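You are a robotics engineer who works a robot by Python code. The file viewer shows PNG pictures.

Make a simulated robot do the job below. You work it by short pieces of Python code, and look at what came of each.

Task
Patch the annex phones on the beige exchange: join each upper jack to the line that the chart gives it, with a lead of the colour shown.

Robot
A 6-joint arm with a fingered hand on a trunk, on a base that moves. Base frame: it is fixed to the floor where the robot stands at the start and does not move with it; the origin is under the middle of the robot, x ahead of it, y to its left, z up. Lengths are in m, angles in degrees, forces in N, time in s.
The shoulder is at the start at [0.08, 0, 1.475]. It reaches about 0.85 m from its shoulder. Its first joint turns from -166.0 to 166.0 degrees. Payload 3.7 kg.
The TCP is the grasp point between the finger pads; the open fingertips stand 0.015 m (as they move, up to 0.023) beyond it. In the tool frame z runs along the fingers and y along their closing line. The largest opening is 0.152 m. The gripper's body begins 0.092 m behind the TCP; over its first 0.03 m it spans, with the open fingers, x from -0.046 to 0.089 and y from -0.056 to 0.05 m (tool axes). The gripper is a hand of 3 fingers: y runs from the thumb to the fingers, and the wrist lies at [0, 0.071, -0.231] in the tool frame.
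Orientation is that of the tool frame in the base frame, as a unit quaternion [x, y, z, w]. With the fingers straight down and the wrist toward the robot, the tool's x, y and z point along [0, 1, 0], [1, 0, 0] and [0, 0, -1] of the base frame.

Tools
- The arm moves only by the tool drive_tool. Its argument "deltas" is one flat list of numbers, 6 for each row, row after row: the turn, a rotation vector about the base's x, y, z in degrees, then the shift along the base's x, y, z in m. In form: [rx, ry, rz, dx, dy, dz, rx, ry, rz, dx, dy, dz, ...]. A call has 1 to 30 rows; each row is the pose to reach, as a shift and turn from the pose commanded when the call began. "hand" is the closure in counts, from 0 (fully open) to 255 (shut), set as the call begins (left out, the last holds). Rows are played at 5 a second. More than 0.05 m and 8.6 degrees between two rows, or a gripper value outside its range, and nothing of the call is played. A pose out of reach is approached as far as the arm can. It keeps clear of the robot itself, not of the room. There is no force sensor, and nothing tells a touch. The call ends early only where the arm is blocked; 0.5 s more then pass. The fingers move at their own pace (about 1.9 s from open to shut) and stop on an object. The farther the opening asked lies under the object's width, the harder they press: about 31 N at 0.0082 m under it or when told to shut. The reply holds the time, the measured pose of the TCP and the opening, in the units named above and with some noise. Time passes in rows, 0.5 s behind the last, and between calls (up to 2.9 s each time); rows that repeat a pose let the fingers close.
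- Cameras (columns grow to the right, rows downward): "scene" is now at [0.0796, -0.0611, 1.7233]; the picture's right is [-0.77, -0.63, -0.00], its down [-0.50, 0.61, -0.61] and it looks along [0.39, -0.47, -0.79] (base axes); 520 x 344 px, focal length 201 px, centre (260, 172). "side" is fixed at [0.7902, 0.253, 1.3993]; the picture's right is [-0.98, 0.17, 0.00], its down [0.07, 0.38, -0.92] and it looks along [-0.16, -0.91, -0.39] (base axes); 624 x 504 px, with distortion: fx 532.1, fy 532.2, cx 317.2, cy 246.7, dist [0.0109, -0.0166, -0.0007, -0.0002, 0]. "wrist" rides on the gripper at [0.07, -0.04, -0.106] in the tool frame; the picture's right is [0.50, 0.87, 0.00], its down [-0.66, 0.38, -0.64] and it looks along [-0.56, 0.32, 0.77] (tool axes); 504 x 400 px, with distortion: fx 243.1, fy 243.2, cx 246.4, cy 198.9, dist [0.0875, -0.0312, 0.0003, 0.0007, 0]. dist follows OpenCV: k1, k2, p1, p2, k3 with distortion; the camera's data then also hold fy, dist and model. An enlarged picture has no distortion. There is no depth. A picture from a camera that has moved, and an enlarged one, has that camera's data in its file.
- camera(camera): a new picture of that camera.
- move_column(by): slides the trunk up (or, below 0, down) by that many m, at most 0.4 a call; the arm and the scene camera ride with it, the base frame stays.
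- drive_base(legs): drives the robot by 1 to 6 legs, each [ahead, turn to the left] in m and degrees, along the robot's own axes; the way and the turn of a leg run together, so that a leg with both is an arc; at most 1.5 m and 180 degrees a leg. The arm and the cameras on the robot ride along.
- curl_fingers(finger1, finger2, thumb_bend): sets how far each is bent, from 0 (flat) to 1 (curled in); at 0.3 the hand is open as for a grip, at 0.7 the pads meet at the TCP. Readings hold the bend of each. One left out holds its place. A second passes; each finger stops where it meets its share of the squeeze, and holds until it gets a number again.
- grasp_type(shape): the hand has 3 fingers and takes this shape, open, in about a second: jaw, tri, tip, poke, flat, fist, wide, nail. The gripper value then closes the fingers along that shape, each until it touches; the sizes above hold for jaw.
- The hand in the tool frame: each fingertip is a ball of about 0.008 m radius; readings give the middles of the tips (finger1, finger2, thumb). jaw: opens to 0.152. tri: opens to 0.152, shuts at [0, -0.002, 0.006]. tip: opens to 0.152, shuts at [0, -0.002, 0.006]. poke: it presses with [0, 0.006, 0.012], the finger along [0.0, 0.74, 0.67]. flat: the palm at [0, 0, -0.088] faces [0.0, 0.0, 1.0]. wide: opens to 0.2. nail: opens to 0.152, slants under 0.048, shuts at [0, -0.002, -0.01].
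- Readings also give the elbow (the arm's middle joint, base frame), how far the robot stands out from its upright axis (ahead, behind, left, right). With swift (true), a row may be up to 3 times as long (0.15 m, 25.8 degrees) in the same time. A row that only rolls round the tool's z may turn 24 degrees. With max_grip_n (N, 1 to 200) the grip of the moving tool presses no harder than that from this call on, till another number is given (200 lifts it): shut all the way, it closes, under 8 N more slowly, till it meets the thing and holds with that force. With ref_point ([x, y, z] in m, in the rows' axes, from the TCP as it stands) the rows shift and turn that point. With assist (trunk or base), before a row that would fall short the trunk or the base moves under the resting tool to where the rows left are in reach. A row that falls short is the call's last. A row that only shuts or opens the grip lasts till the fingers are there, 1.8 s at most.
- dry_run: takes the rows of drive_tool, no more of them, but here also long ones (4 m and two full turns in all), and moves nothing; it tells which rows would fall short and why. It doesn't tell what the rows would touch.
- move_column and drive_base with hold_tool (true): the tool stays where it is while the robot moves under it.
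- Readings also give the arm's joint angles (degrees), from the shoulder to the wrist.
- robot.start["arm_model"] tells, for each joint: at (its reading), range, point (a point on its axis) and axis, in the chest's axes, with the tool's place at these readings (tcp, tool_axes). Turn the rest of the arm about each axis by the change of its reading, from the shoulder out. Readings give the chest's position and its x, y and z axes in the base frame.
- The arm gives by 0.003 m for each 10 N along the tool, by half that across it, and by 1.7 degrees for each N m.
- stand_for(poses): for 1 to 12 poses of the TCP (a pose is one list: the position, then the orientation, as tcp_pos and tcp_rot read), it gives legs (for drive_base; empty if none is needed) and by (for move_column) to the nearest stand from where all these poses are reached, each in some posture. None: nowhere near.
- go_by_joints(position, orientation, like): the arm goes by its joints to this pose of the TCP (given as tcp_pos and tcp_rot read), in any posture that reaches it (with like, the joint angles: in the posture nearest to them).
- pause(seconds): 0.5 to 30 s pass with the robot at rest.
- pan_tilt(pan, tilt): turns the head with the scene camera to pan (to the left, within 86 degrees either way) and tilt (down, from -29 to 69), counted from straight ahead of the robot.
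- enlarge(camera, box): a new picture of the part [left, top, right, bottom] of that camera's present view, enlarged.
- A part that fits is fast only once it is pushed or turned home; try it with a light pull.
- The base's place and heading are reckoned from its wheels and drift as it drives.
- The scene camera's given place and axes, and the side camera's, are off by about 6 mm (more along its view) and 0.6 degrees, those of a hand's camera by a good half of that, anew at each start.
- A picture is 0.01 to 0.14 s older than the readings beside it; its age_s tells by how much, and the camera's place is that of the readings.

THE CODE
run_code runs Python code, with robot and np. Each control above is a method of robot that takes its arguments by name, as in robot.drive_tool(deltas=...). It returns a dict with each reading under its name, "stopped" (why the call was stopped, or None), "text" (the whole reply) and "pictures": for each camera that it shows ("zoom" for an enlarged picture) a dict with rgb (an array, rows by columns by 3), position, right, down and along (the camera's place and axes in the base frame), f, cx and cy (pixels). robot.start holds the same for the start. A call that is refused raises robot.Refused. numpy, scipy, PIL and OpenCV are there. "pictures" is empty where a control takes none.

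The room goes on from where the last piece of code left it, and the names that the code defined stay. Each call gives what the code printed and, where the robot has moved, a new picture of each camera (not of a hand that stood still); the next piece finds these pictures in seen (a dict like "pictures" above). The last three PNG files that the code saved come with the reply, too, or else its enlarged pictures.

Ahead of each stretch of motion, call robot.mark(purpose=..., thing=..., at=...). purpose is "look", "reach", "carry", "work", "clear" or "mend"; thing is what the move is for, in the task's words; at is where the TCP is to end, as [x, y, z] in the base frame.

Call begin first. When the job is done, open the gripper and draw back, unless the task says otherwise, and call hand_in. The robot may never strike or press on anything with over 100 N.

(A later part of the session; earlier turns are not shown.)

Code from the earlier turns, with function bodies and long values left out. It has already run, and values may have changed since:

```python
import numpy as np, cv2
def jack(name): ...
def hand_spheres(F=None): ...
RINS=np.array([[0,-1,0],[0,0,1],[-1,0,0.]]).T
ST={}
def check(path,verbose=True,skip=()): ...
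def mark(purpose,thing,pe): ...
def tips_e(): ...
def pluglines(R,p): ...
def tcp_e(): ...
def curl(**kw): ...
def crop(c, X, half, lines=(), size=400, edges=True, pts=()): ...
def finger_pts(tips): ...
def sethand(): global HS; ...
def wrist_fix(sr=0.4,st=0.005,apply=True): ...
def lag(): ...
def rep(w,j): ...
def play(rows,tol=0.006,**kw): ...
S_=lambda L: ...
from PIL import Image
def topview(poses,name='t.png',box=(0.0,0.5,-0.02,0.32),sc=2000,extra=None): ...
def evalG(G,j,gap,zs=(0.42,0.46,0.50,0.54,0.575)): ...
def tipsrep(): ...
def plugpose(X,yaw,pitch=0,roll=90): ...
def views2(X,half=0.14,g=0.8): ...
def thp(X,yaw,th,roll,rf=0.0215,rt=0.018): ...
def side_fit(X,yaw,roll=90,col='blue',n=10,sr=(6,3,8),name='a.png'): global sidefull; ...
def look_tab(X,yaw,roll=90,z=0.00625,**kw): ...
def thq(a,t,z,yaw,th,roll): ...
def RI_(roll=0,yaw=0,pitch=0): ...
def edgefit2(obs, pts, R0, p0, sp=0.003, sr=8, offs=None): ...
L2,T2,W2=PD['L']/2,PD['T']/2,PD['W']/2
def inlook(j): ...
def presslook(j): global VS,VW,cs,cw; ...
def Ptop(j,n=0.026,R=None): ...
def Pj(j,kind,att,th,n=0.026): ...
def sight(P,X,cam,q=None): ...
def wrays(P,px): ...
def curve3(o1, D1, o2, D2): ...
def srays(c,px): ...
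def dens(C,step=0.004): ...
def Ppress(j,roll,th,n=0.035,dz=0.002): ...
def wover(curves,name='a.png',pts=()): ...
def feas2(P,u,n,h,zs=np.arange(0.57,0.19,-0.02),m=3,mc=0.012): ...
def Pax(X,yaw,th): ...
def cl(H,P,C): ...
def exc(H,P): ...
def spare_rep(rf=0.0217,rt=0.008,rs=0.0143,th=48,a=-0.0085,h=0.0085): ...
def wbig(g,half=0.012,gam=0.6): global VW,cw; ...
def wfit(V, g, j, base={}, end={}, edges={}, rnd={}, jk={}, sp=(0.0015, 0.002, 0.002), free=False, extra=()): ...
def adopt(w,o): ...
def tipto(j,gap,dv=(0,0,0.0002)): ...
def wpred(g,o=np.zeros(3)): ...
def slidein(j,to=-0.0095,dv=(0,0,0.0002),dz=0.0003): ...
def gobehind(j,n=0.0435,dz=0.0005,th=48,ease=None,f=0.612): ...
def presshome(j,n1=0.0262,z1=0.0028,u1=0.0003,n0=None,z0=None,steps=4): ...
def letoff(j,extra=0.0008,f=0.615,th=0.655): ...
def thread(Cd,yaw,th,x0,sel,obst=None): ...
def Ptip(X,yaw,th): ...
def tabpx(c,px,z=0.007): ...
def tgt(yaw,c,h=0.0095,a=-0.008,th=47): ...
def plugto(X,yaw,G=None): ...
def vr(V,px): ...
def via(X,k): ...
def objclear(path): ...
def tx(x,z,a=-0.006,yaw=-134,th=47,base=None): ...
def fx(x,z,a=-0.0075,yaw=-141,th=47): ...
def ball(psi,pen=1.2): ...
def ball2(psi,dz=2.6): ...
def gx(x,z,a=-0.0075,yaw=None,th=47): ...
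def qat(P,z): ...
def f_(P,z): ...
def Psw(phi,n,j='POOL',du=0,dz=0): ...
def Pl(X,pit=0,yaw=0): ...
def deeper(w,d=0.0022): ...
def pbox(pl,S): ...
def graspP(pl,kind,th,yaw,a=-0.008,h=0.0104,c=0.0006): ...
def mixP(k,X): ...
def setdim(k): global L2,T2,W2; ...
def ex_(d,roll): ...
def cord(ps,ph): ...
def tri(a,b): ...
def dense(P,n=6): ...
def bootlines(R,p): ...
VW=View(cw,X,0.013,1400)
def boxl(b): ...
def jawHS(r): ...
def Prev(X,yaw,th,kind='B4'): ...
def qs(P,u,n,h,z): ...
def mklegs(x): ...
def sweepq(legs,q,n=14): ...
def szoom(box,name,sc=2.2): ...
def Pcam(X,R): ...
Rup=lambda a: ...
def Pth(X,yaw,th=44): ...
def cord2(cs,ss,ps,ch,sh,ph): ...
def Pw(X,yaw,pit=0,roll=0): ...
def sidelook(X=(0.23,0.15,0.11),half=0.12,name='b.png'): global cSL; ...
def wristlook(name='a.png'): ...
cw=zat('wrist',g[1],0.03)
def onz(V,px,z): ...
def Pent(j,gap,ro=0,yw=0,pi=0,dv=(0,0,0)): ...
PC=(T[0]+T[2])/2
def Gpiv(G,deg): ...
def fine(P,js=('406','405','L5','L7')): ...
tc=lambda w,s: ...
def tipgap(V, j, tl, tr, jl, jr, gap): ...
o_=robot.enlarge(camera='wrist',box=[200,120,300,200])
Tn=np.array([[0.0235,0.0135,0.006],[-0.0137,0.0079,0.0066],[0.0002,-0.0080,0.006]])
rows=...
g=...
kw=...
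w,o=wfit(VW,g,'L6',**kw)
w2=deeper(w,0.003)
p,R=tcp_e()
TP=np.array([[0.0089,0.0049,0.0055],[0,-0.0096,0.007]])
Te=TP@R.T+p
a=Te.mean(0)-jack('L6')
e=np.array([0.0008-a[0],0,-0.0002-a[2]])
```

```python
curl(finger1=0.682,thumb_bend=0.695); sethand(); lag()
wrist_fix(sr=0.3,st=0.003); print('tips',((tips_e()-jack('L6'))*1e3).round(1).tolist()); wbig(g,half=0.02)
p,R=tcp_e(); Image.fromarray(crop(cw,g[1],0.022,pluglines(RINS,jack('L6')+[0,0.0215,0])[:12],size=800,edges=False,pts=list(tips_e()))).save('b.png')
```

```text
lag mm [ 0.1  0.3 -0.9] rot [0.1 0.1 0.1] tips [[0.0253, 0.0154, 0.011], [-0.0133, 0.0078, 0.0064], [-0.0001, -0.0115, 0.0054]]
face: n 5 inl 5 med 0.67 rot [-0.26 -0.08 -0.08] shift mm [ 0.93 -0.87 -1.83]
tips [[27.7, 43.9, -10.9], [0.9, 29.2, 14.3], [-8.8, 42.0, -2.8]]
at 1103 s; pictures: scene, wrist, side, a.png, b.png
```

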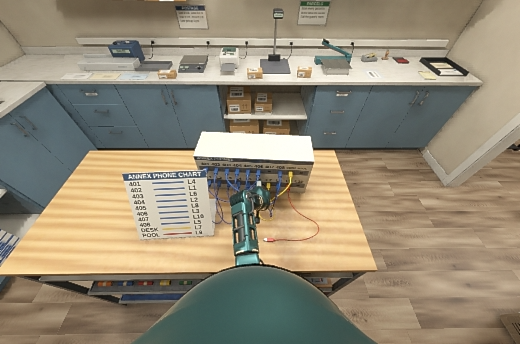

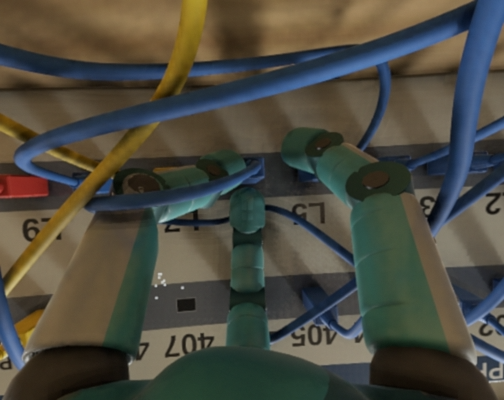

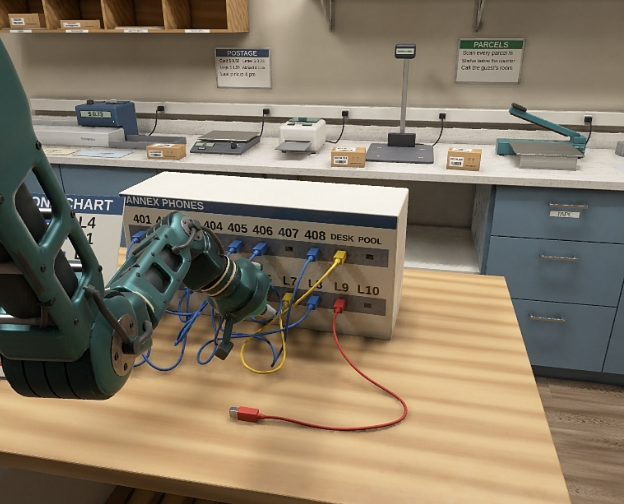

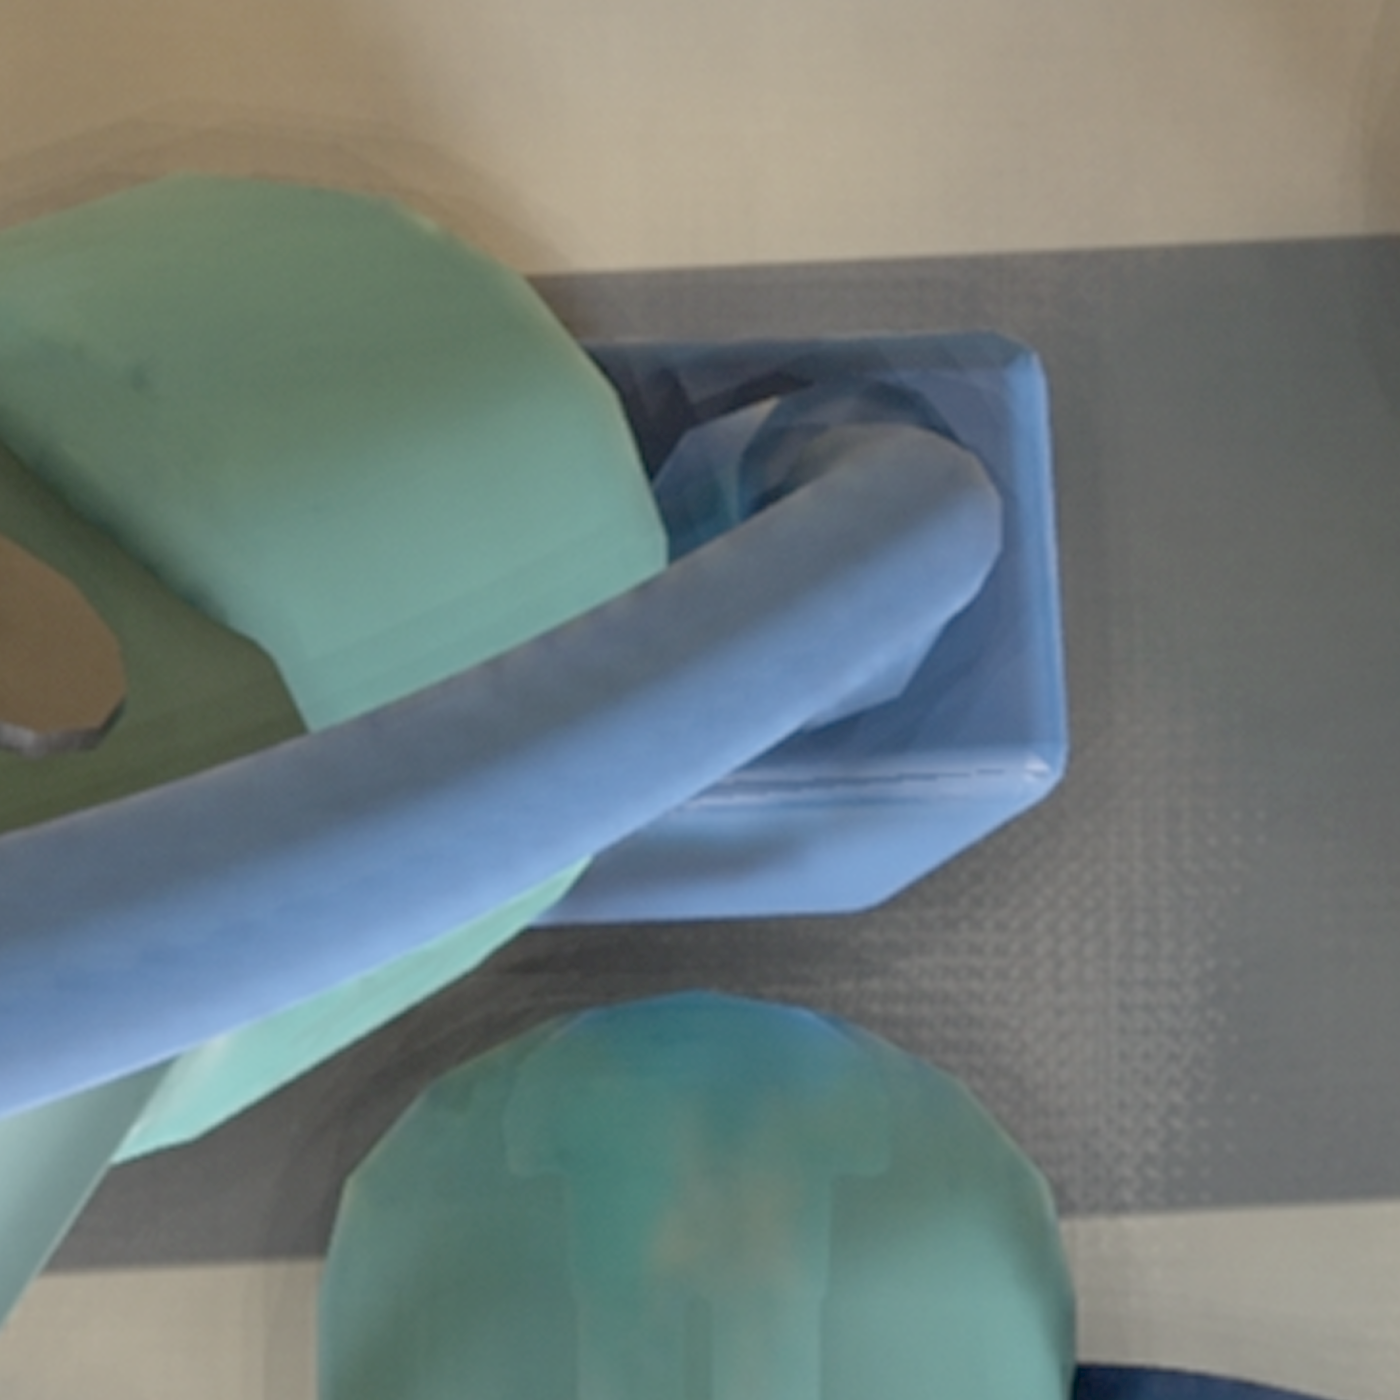

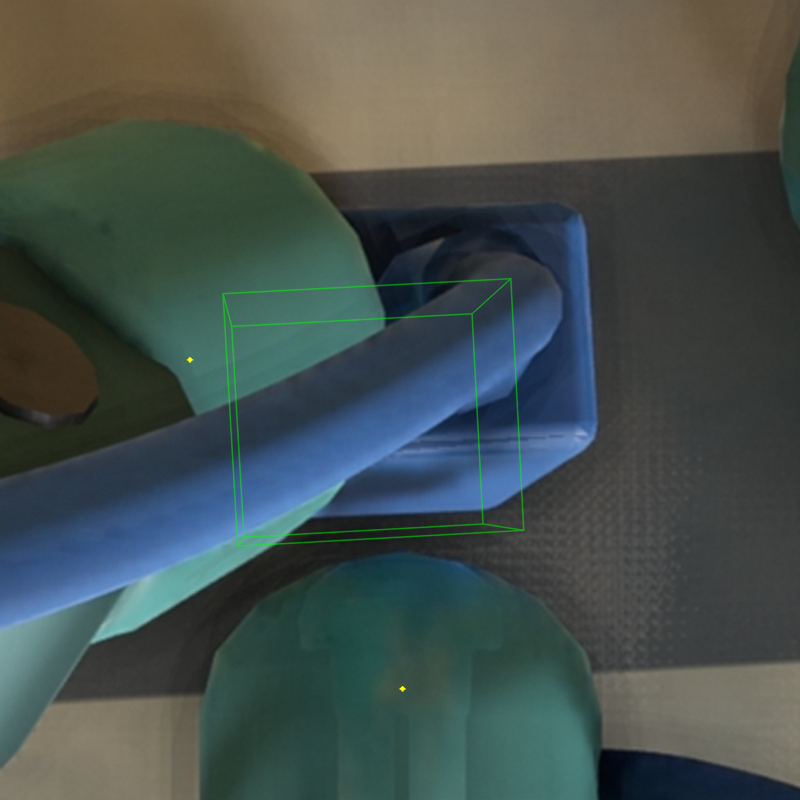

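```python
print(ST['r']['bend']); curl(finger1=0.695); sethand(); lag(); print(ST['r']['bend'])
print('tips',((tips_e()-jack('L6'))*1e3).round(1).tolist()); wbig(g,half=0.02)
Image.fromarray(crop(cw,g[1],0.022,pluglines(RINS,jack('L6')+[0,0.0215,0])[:12],size=800,edges=False,pts=list(tips_e()))).save('b.png')
```

```text
[0.57, 0.66, 0.69]
lag mm [0.7 1.8 1.6] rot [0.5 0.  0.2] tips [[0.008, 0.0044, 0.0063], [-0.0133, 0.0078, 0.0064], [0.0009, -0.0121, 0.0072]]
[0.7, 0.66, 0.69]
tips [[9.0, 41.4, -1.5], [0.9, 29.2, 14.3], [-8.7, 41.2, -4.8]]
at 1105 s; pictures: scene, wrist, side, a.png, b.png
```

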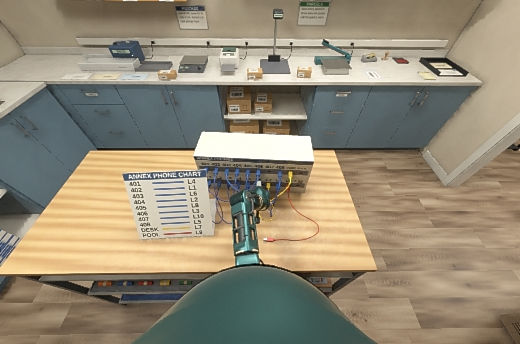

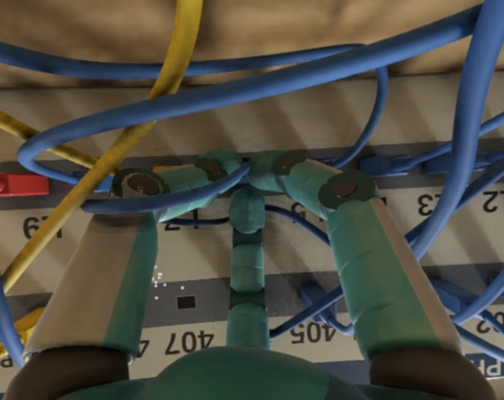

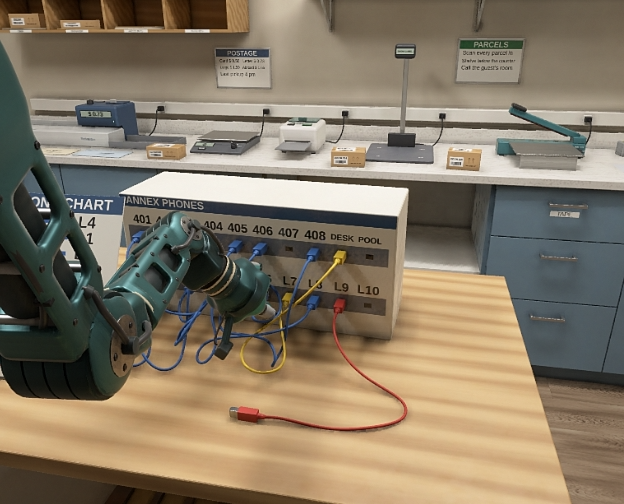

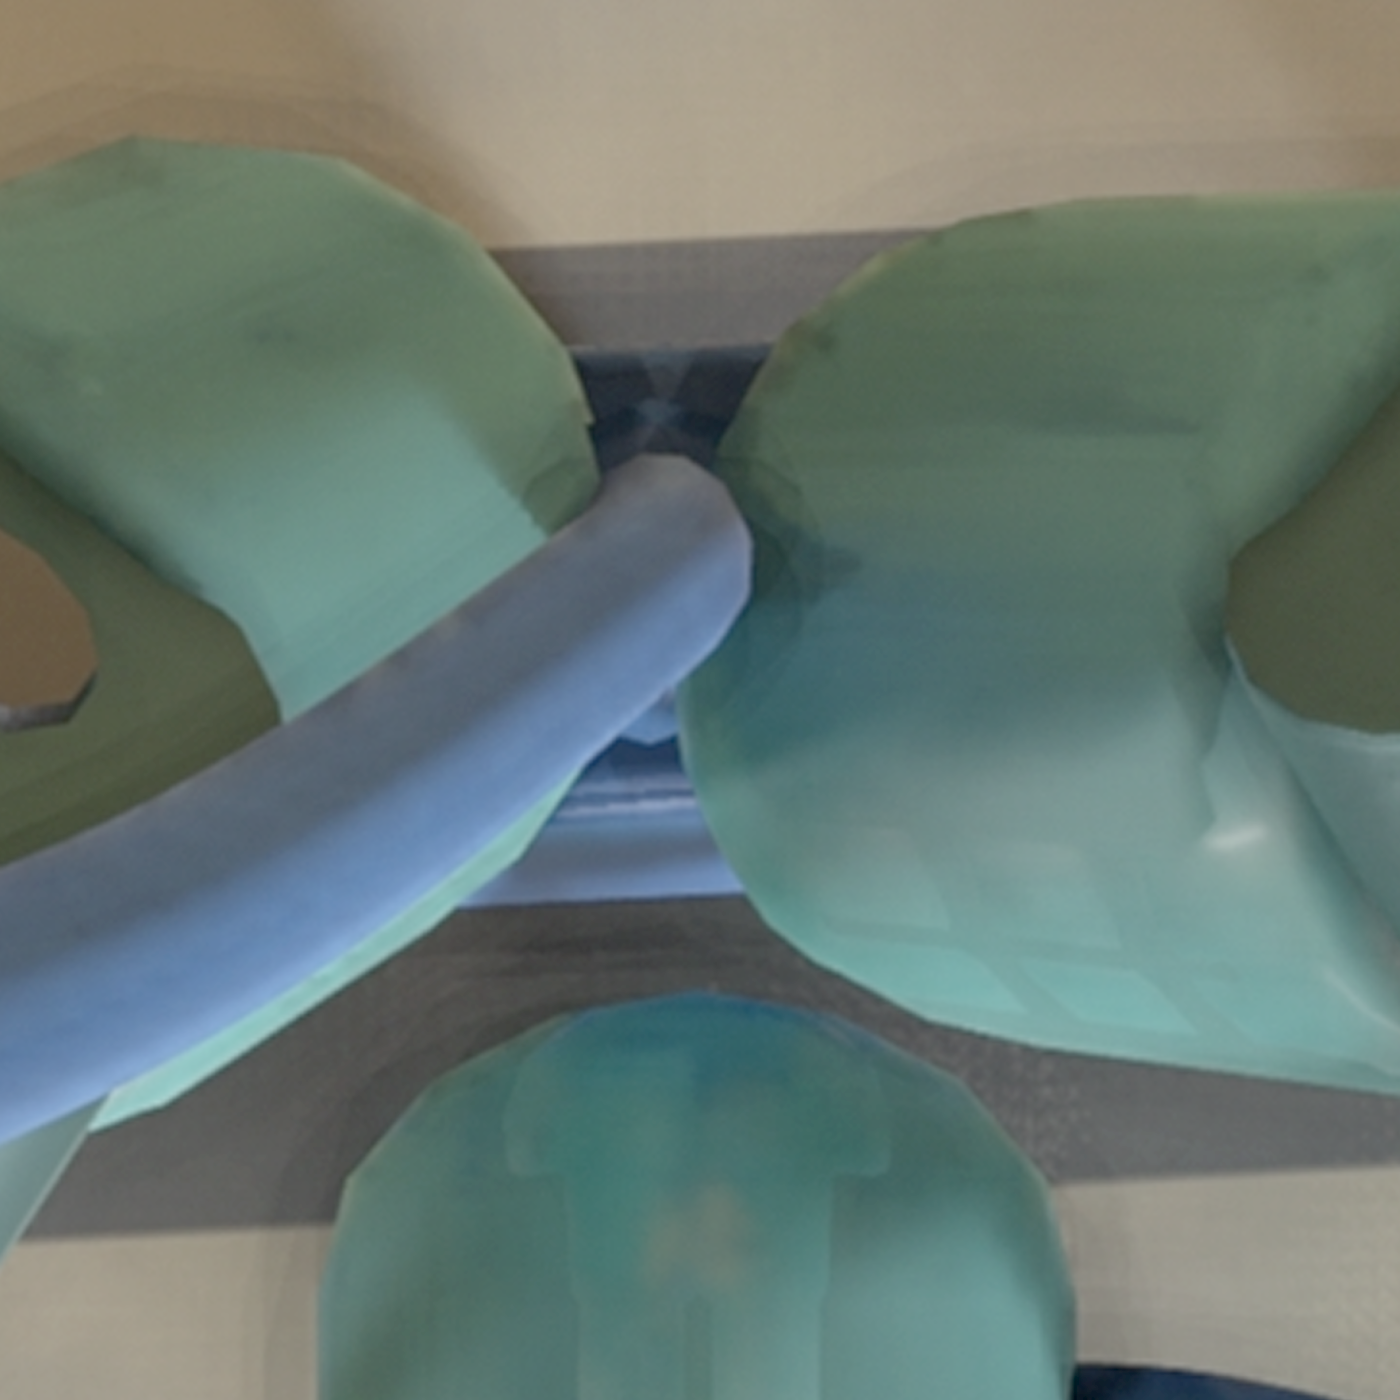

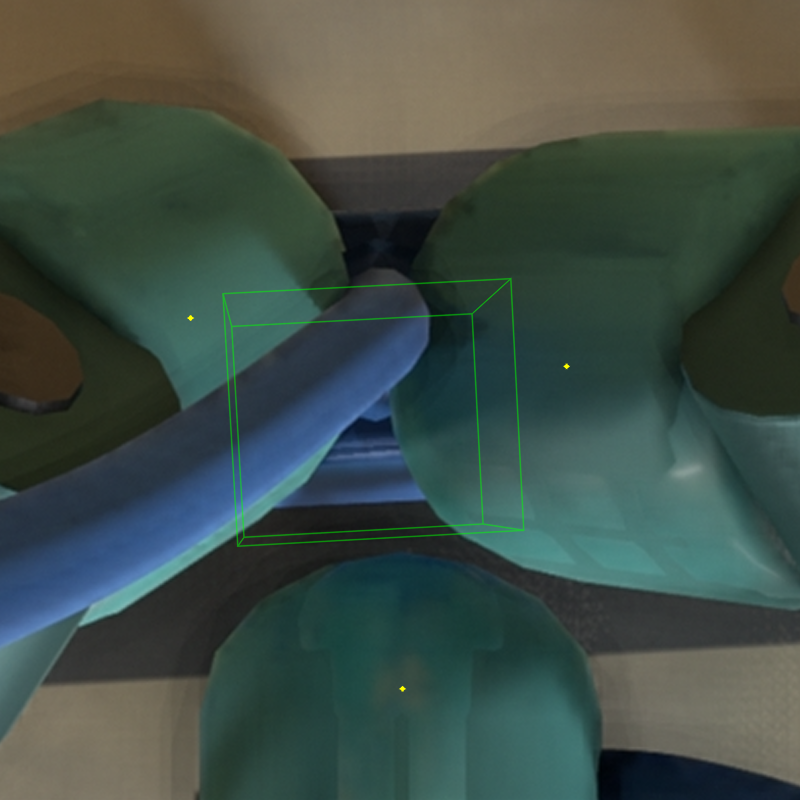

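```python
p,R=tcp_e(); a=(tips_e()[0]+tips_e()[2])/2-jack('L6')+[0,0,0.00055]; e=np.array([-0.0004,0.0268,0.0003])-a; print(e*1e3)
print('seated',fine((p+[e[0],0.0365-a[1],e[2]],R)))
rows=[(p+e*[k,s,k],R) for s,k in ((0.03,0.6),(0.15,0.95),(0.38,1),(0.6,1),(0.78,1),(0.9,1),(1,1))]
if check(rows)[0]:
    try: play(rows,tol=0.014)
    except RuntimeError as ex: print(ex)
    lag(); presslook('L6'); print('tips',(((np.array(ST['r']['fingertips'])@ST['act'][1].T+ST['act'][0])-jack('L6'))*1e3).round(1).tolist())
```

```text
[ -0.5901 -14.5271   2.8919]
seated 406 8.5/1.5 405 34.9/38.0 L5 21.2/13.7 L7 19.2/9.7
ok qmin [ -8.  16.  75. -37. -73. -30.] qmax [ -7.  19.  79. -37. -72. -30.] end [ -7.  19.  75. -37. -72. -30.] jump 0.9 {'table': 51, 'exch': 7, 'chart': 113, 'plugs': 0}
lag mm [-2.   8.4  1.8] rot [0.9 0.  0.2] tips [[0.0113, 0.0059, 0.0072], [-0.0133, 0.0078, 0.0064], [0.0001, -0.01, 0.0048]]
face: n 5 inl 5 med 0.44 rot [-0.49 -0.12 -0.21] shift mm [ 1.99  0.2  -1.86]
gp-jack [ 1.5 35.3  1.4] cmd [ 2.  26.7  0.4]
tips [[11.0, 36.2, 0.3], [-0.2, 23.2, 18.1], [-8.5, 36.3, 2.1]]
at 1106 s; pictures: scene, wrist, side, a.png
```

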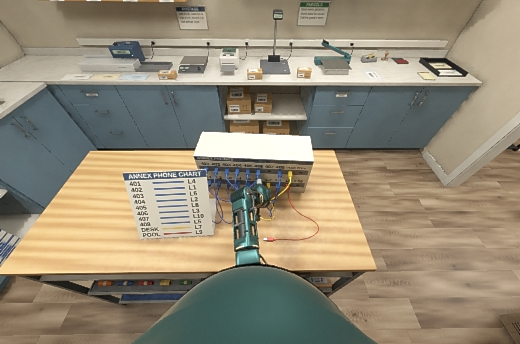

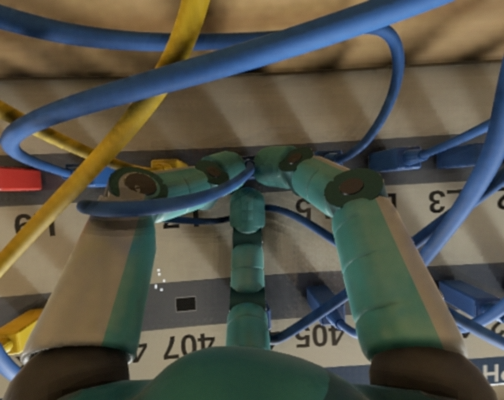

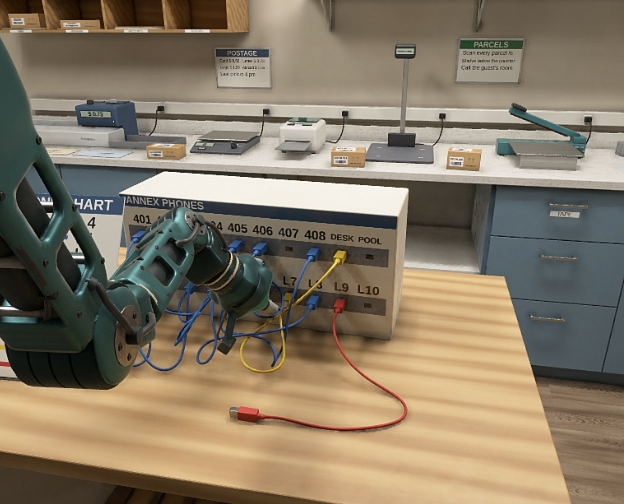

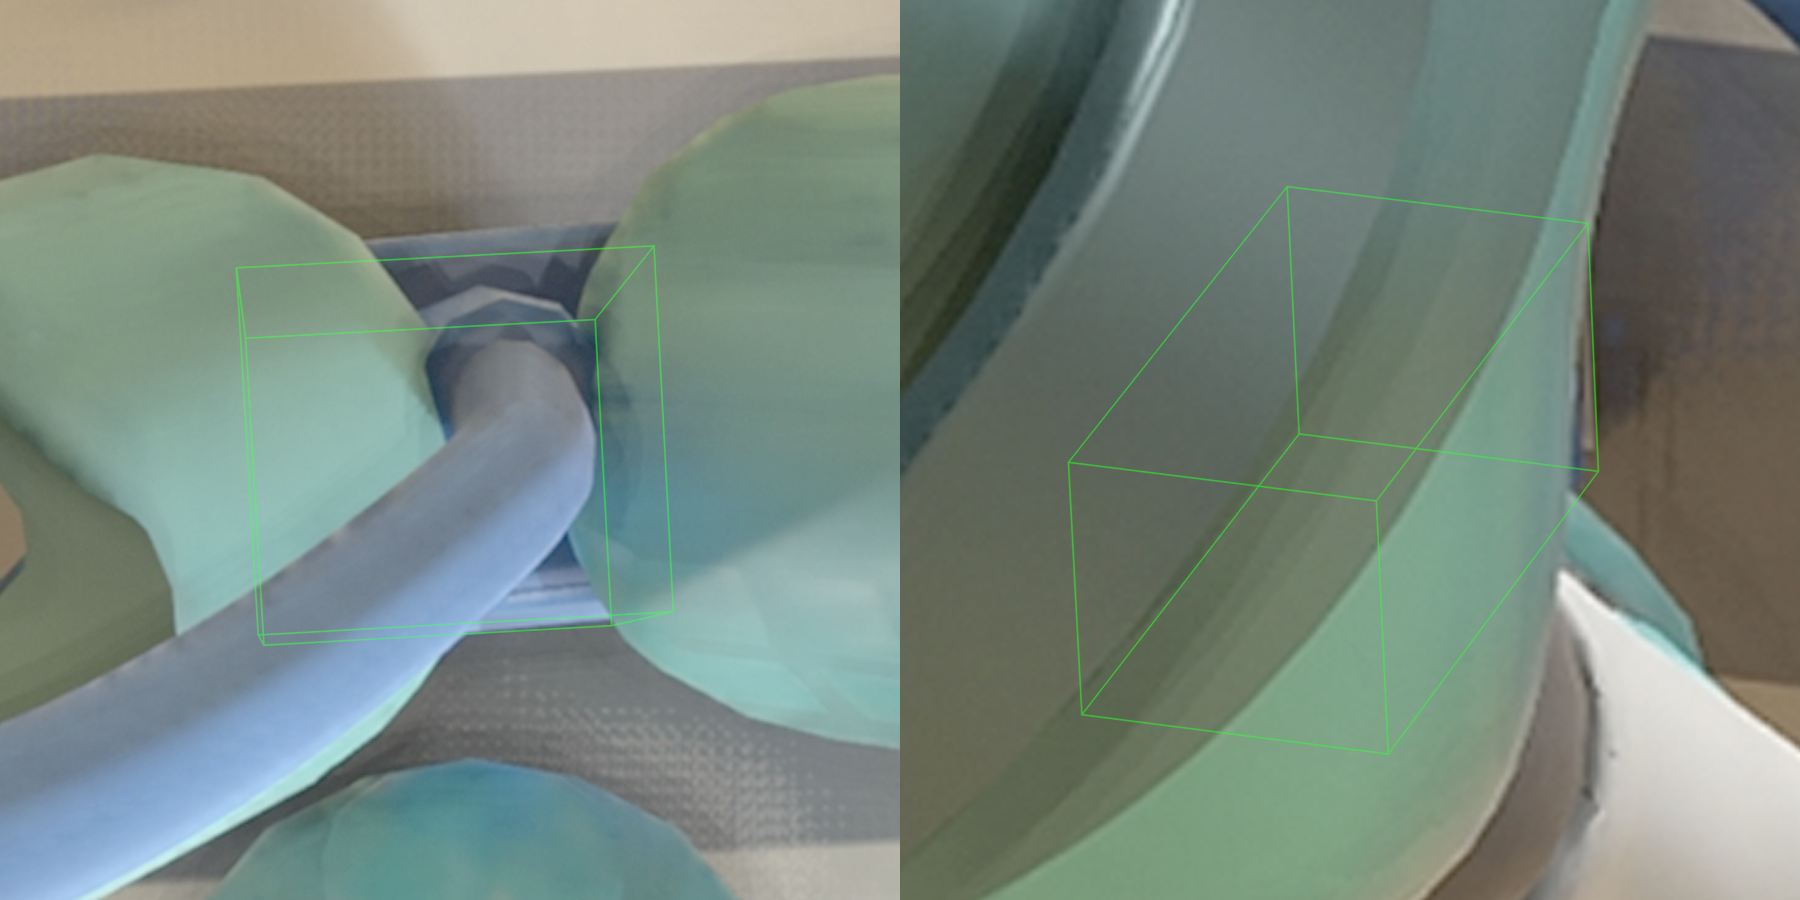

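```python
p,R=tcp_e(); rows=[(p+np.array(d)*1e-3,R) for d in ((-1.5,0,0.3),(-2.8,-0.6,0.6),(-3.0,-1.8,0.6))]
try: play(rows,tol=0.014)
except RuntimeError as ex: print(ex)
lag(); presslook('L6'); print('tips',(((np.array(ST['r']['fingertips'])@ST['act'][1].T+ST['act'][0])-jack('L6'))*1e3).round(1).tolist())
```

```text
lag mm [-0.2  8.7  1.6] rot [0.8 0.1 0.4] tips [[0.0111, 0.0071, 0.0078], [-0.0133, 0.0078, 0.0064], [0.0003, -0.0087, 0.0042]]
face: n 3 inl 3 med 0.06 rot [ 0.05 -0.07  0.04] shift mm [ 0.17 -0.37 -0.36]
gp-jack [-1.  33.4  2.1] cmd [-1.  24.9  1. ]
tips [[9.5, 33.4, 1.3], [-2.6, 21.1, 18.7], [-9.8, 34.6, 3.5]]
at 1107 s; pictures: scene, wrist, side, a.png
```

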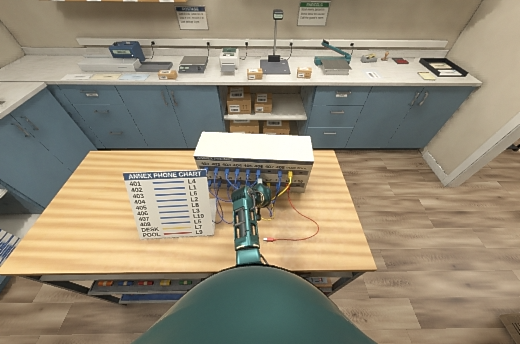

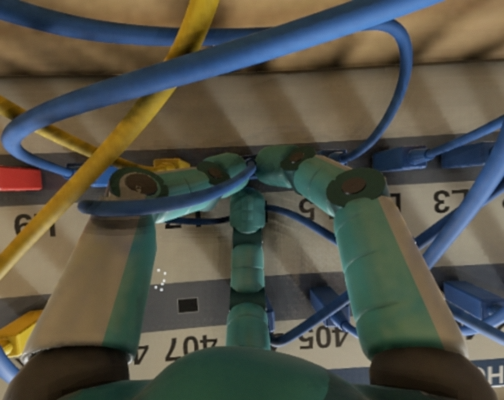

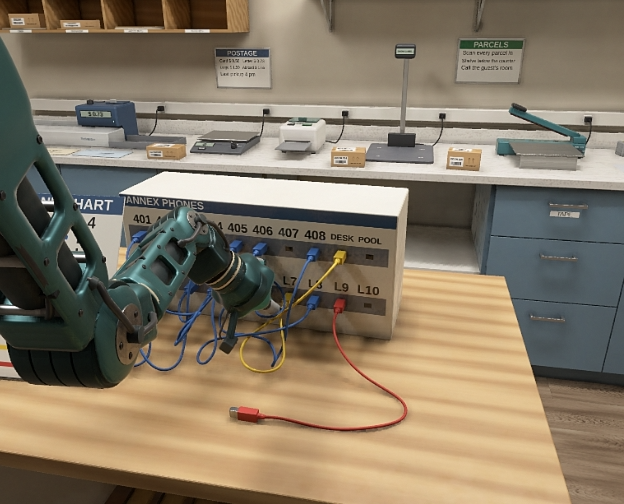

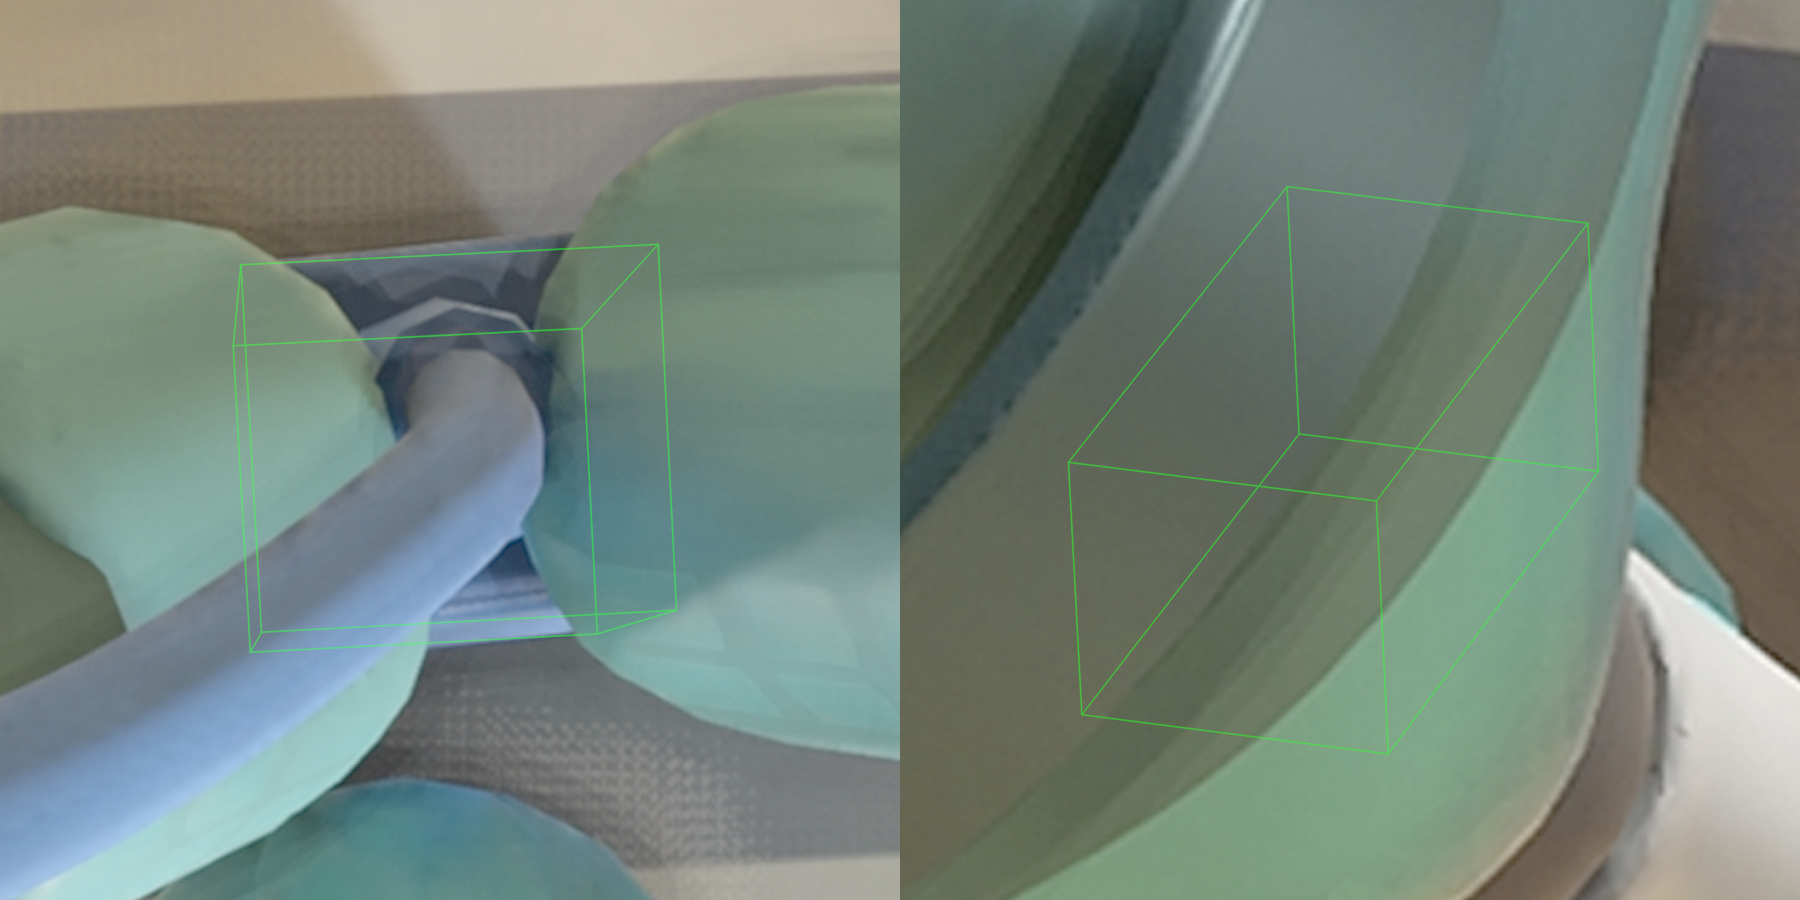

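```python
letoff('L6',extra=0.0005,f=0.62,th=0.67); p,R=tcp_e()
rows=[(p+np.array(d)*1e-3,R) for d in ((1,3,1),(2.5,8,4),(4,14,9))]; print(fine(rows[0]),'|',fine(rows[-1]))
if check(rows)[0]: play(rows); lag()
wristlook('a.png'); sidelook((0.22,0.05,0.07),0.06,'b.png')
```

```text
lag mm [1.4 3.  2.5] rot [0.5 0.1 0.3] tips [[0.0091, 0.0042, 0.0072], [-0.0133, 0.0078, 0.0064], [-0.0012, -0.016, 0.0108]]
406 7.6/0.5 405 36.4/39.4 L5 15.7/5.7 L7 17.2/7.6 | 406 15.9/-3.6 405 37.8/35.2 L5 22.2/11.9 L7 27.1/17.3
ok qmin [ -8.  15.  79. -37. -76. -32.] qmax [ -7.  17.  83. -36. -73. -30.] end [ -8.  15.  83. -36. -76. -32.] jump 2.6 {'table': 53, 'exch': 17, 'chart': 120, 'plugs': -3}
lag mm [-2.3 -0.3  1.6] rot [ 0.4 -0.1  0.1] tips [[0.0217, 0.012, 0.006], [-0.0133, 0.0078, 0.0064], [-0.0012, -0.0137, 0.0055]]
at 1110 s; pictures: scene, wrist, side, a.png, b.png
```

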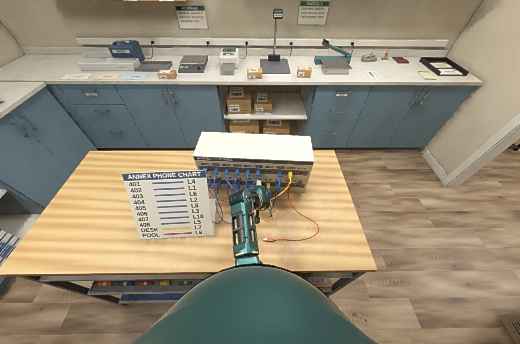

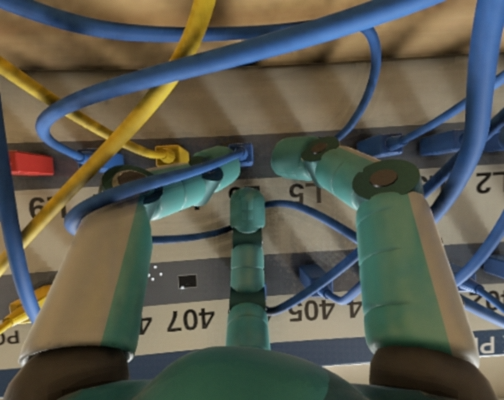

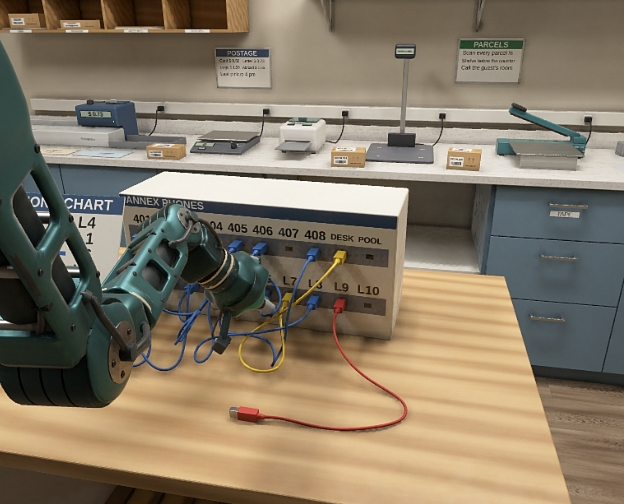

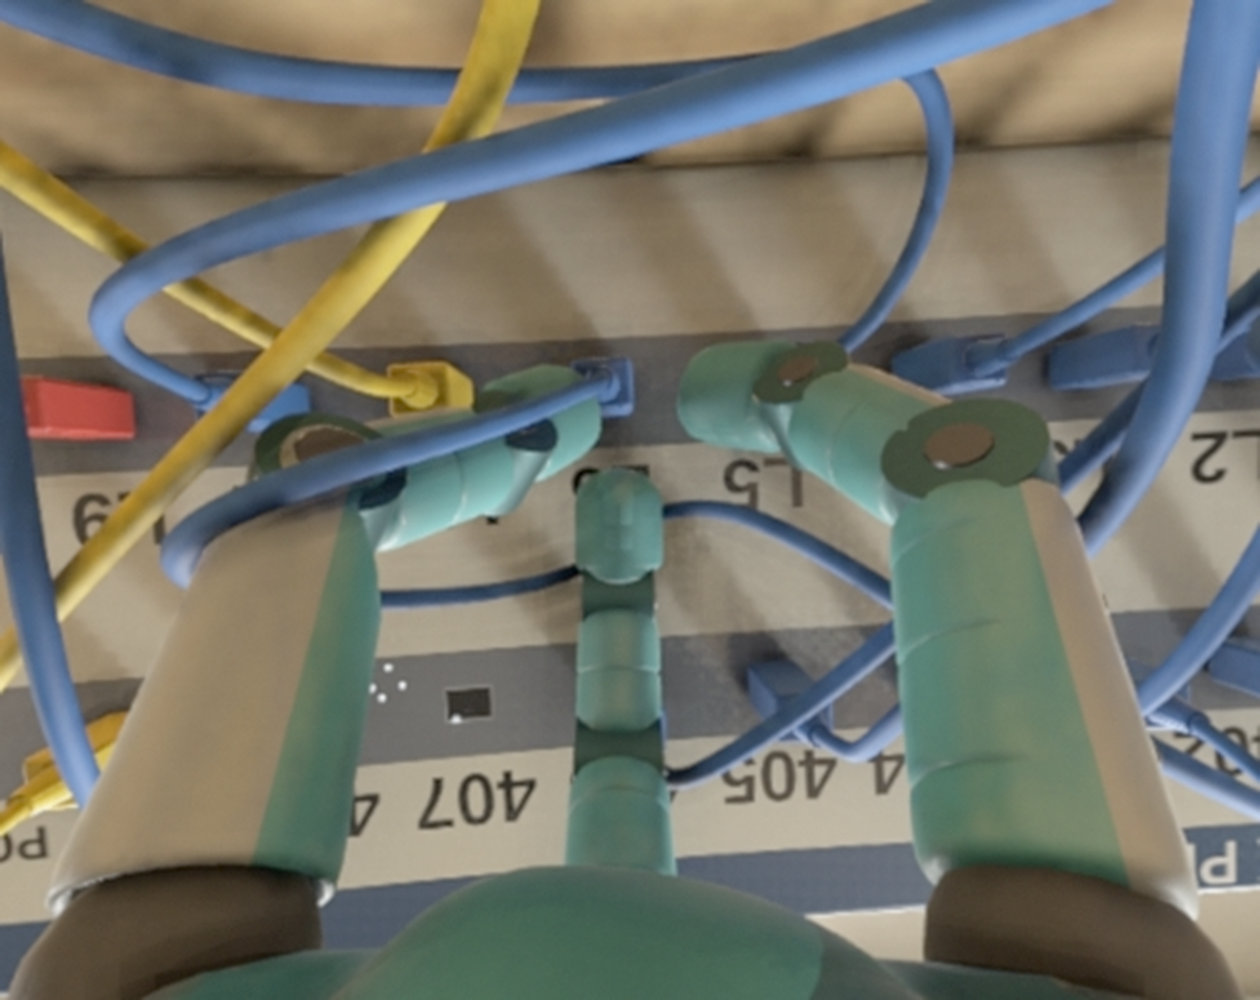

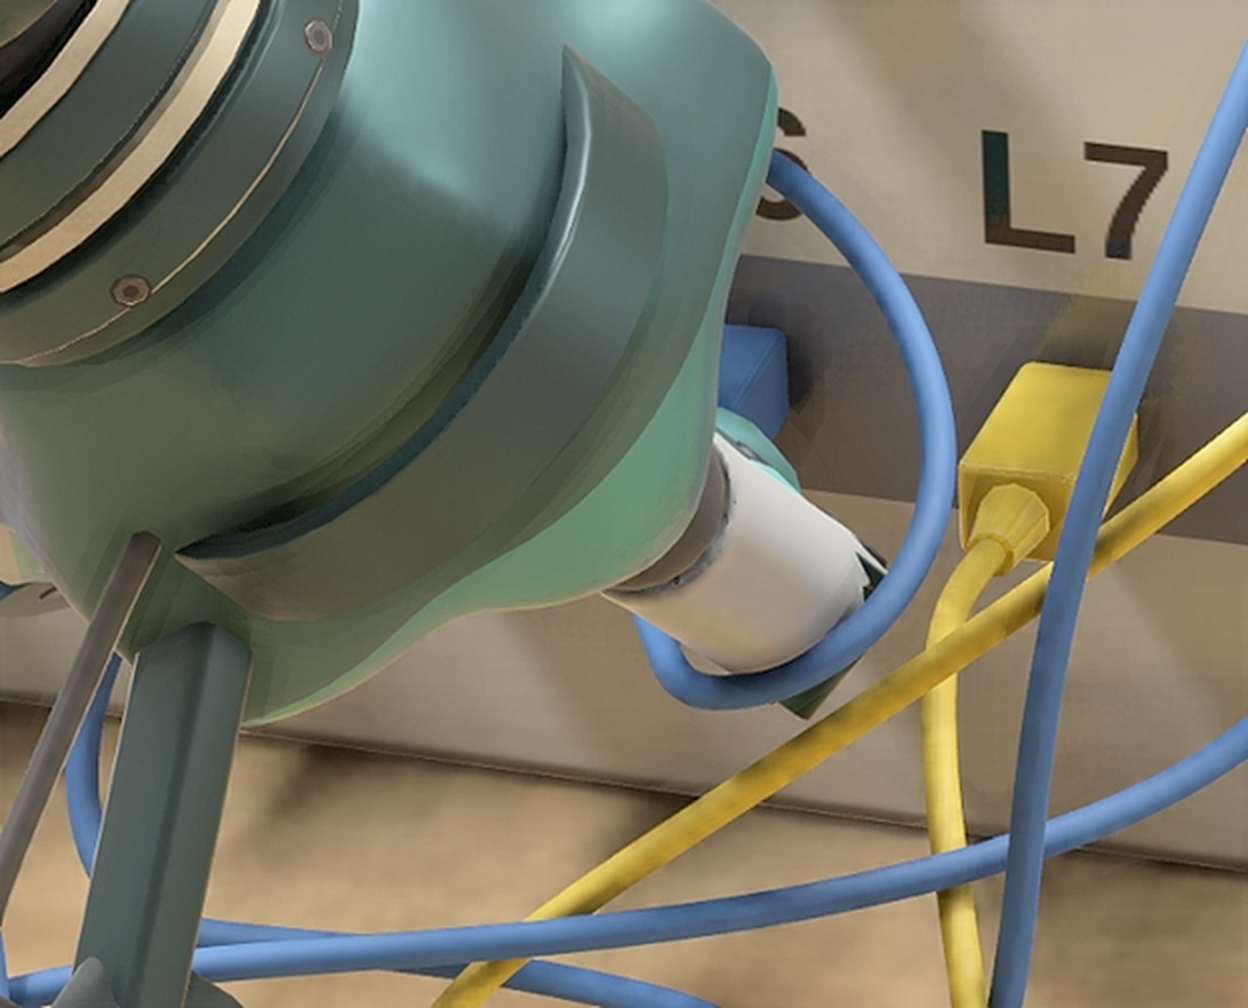

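```python
p,R=tcp_e(); c0=p+R@PC; rows=[]
for d,ro in (((-3,2,5),0),((-7,4,12),0),((-10,7,20),0),((-12,11,28),0),((-13,15,35),0)):
    rows.append((p+np.array(d)*1e-3,R)); print(fine(rows[-1]))
if check(rows)[0]:
    mark('clear','blue lead 403-L6 in jack L6',rows[-1][0]); play(rows); lag()
wristlook('a.png'); sidelook((0.22,0.05,0.08),0.08,'b.png')
```

```text
406 15.7/-3.9 405 40.2/37.8 L5 25.9/17.3 L7 26.6/18.7
406 14.7/-0.2 405 42.5/42.1 L5 31.3/24.7 L7 27.3/21.8
406 14.9/1.6 405 44.4/45.0 L5 38.2/32.9 L7 31.5/27.0
406 15.3/2.3 405 46.2/46.5 L5 45.9/40.7 L7 38.2/33.9
406 18.4/3.2 405 48.5/46.8 L5 52.9/47.5 L7 45.2/40.2
ok qmin [ -8.  12.  85. -36. -82. -38.] qmax [ -6.  14.  94. -35. -77. -33.] end [ -6.  12.  94. -35. -82. -38.] jump 2.6 {'table': 66, 'exch': 30, 'chart': 130, 'plugs': 7}
lag mm [0.  1.9 2.8] rot [0.3 0.1 0. ] tips [[0.0217, 0.012, 0.006], [-0.0135, 0.0079, 0.0062], [-0.0012, -0.0137, 0.0055]]
at 1112 s; pictures: scene, wrist, side, a.png, b.png
```

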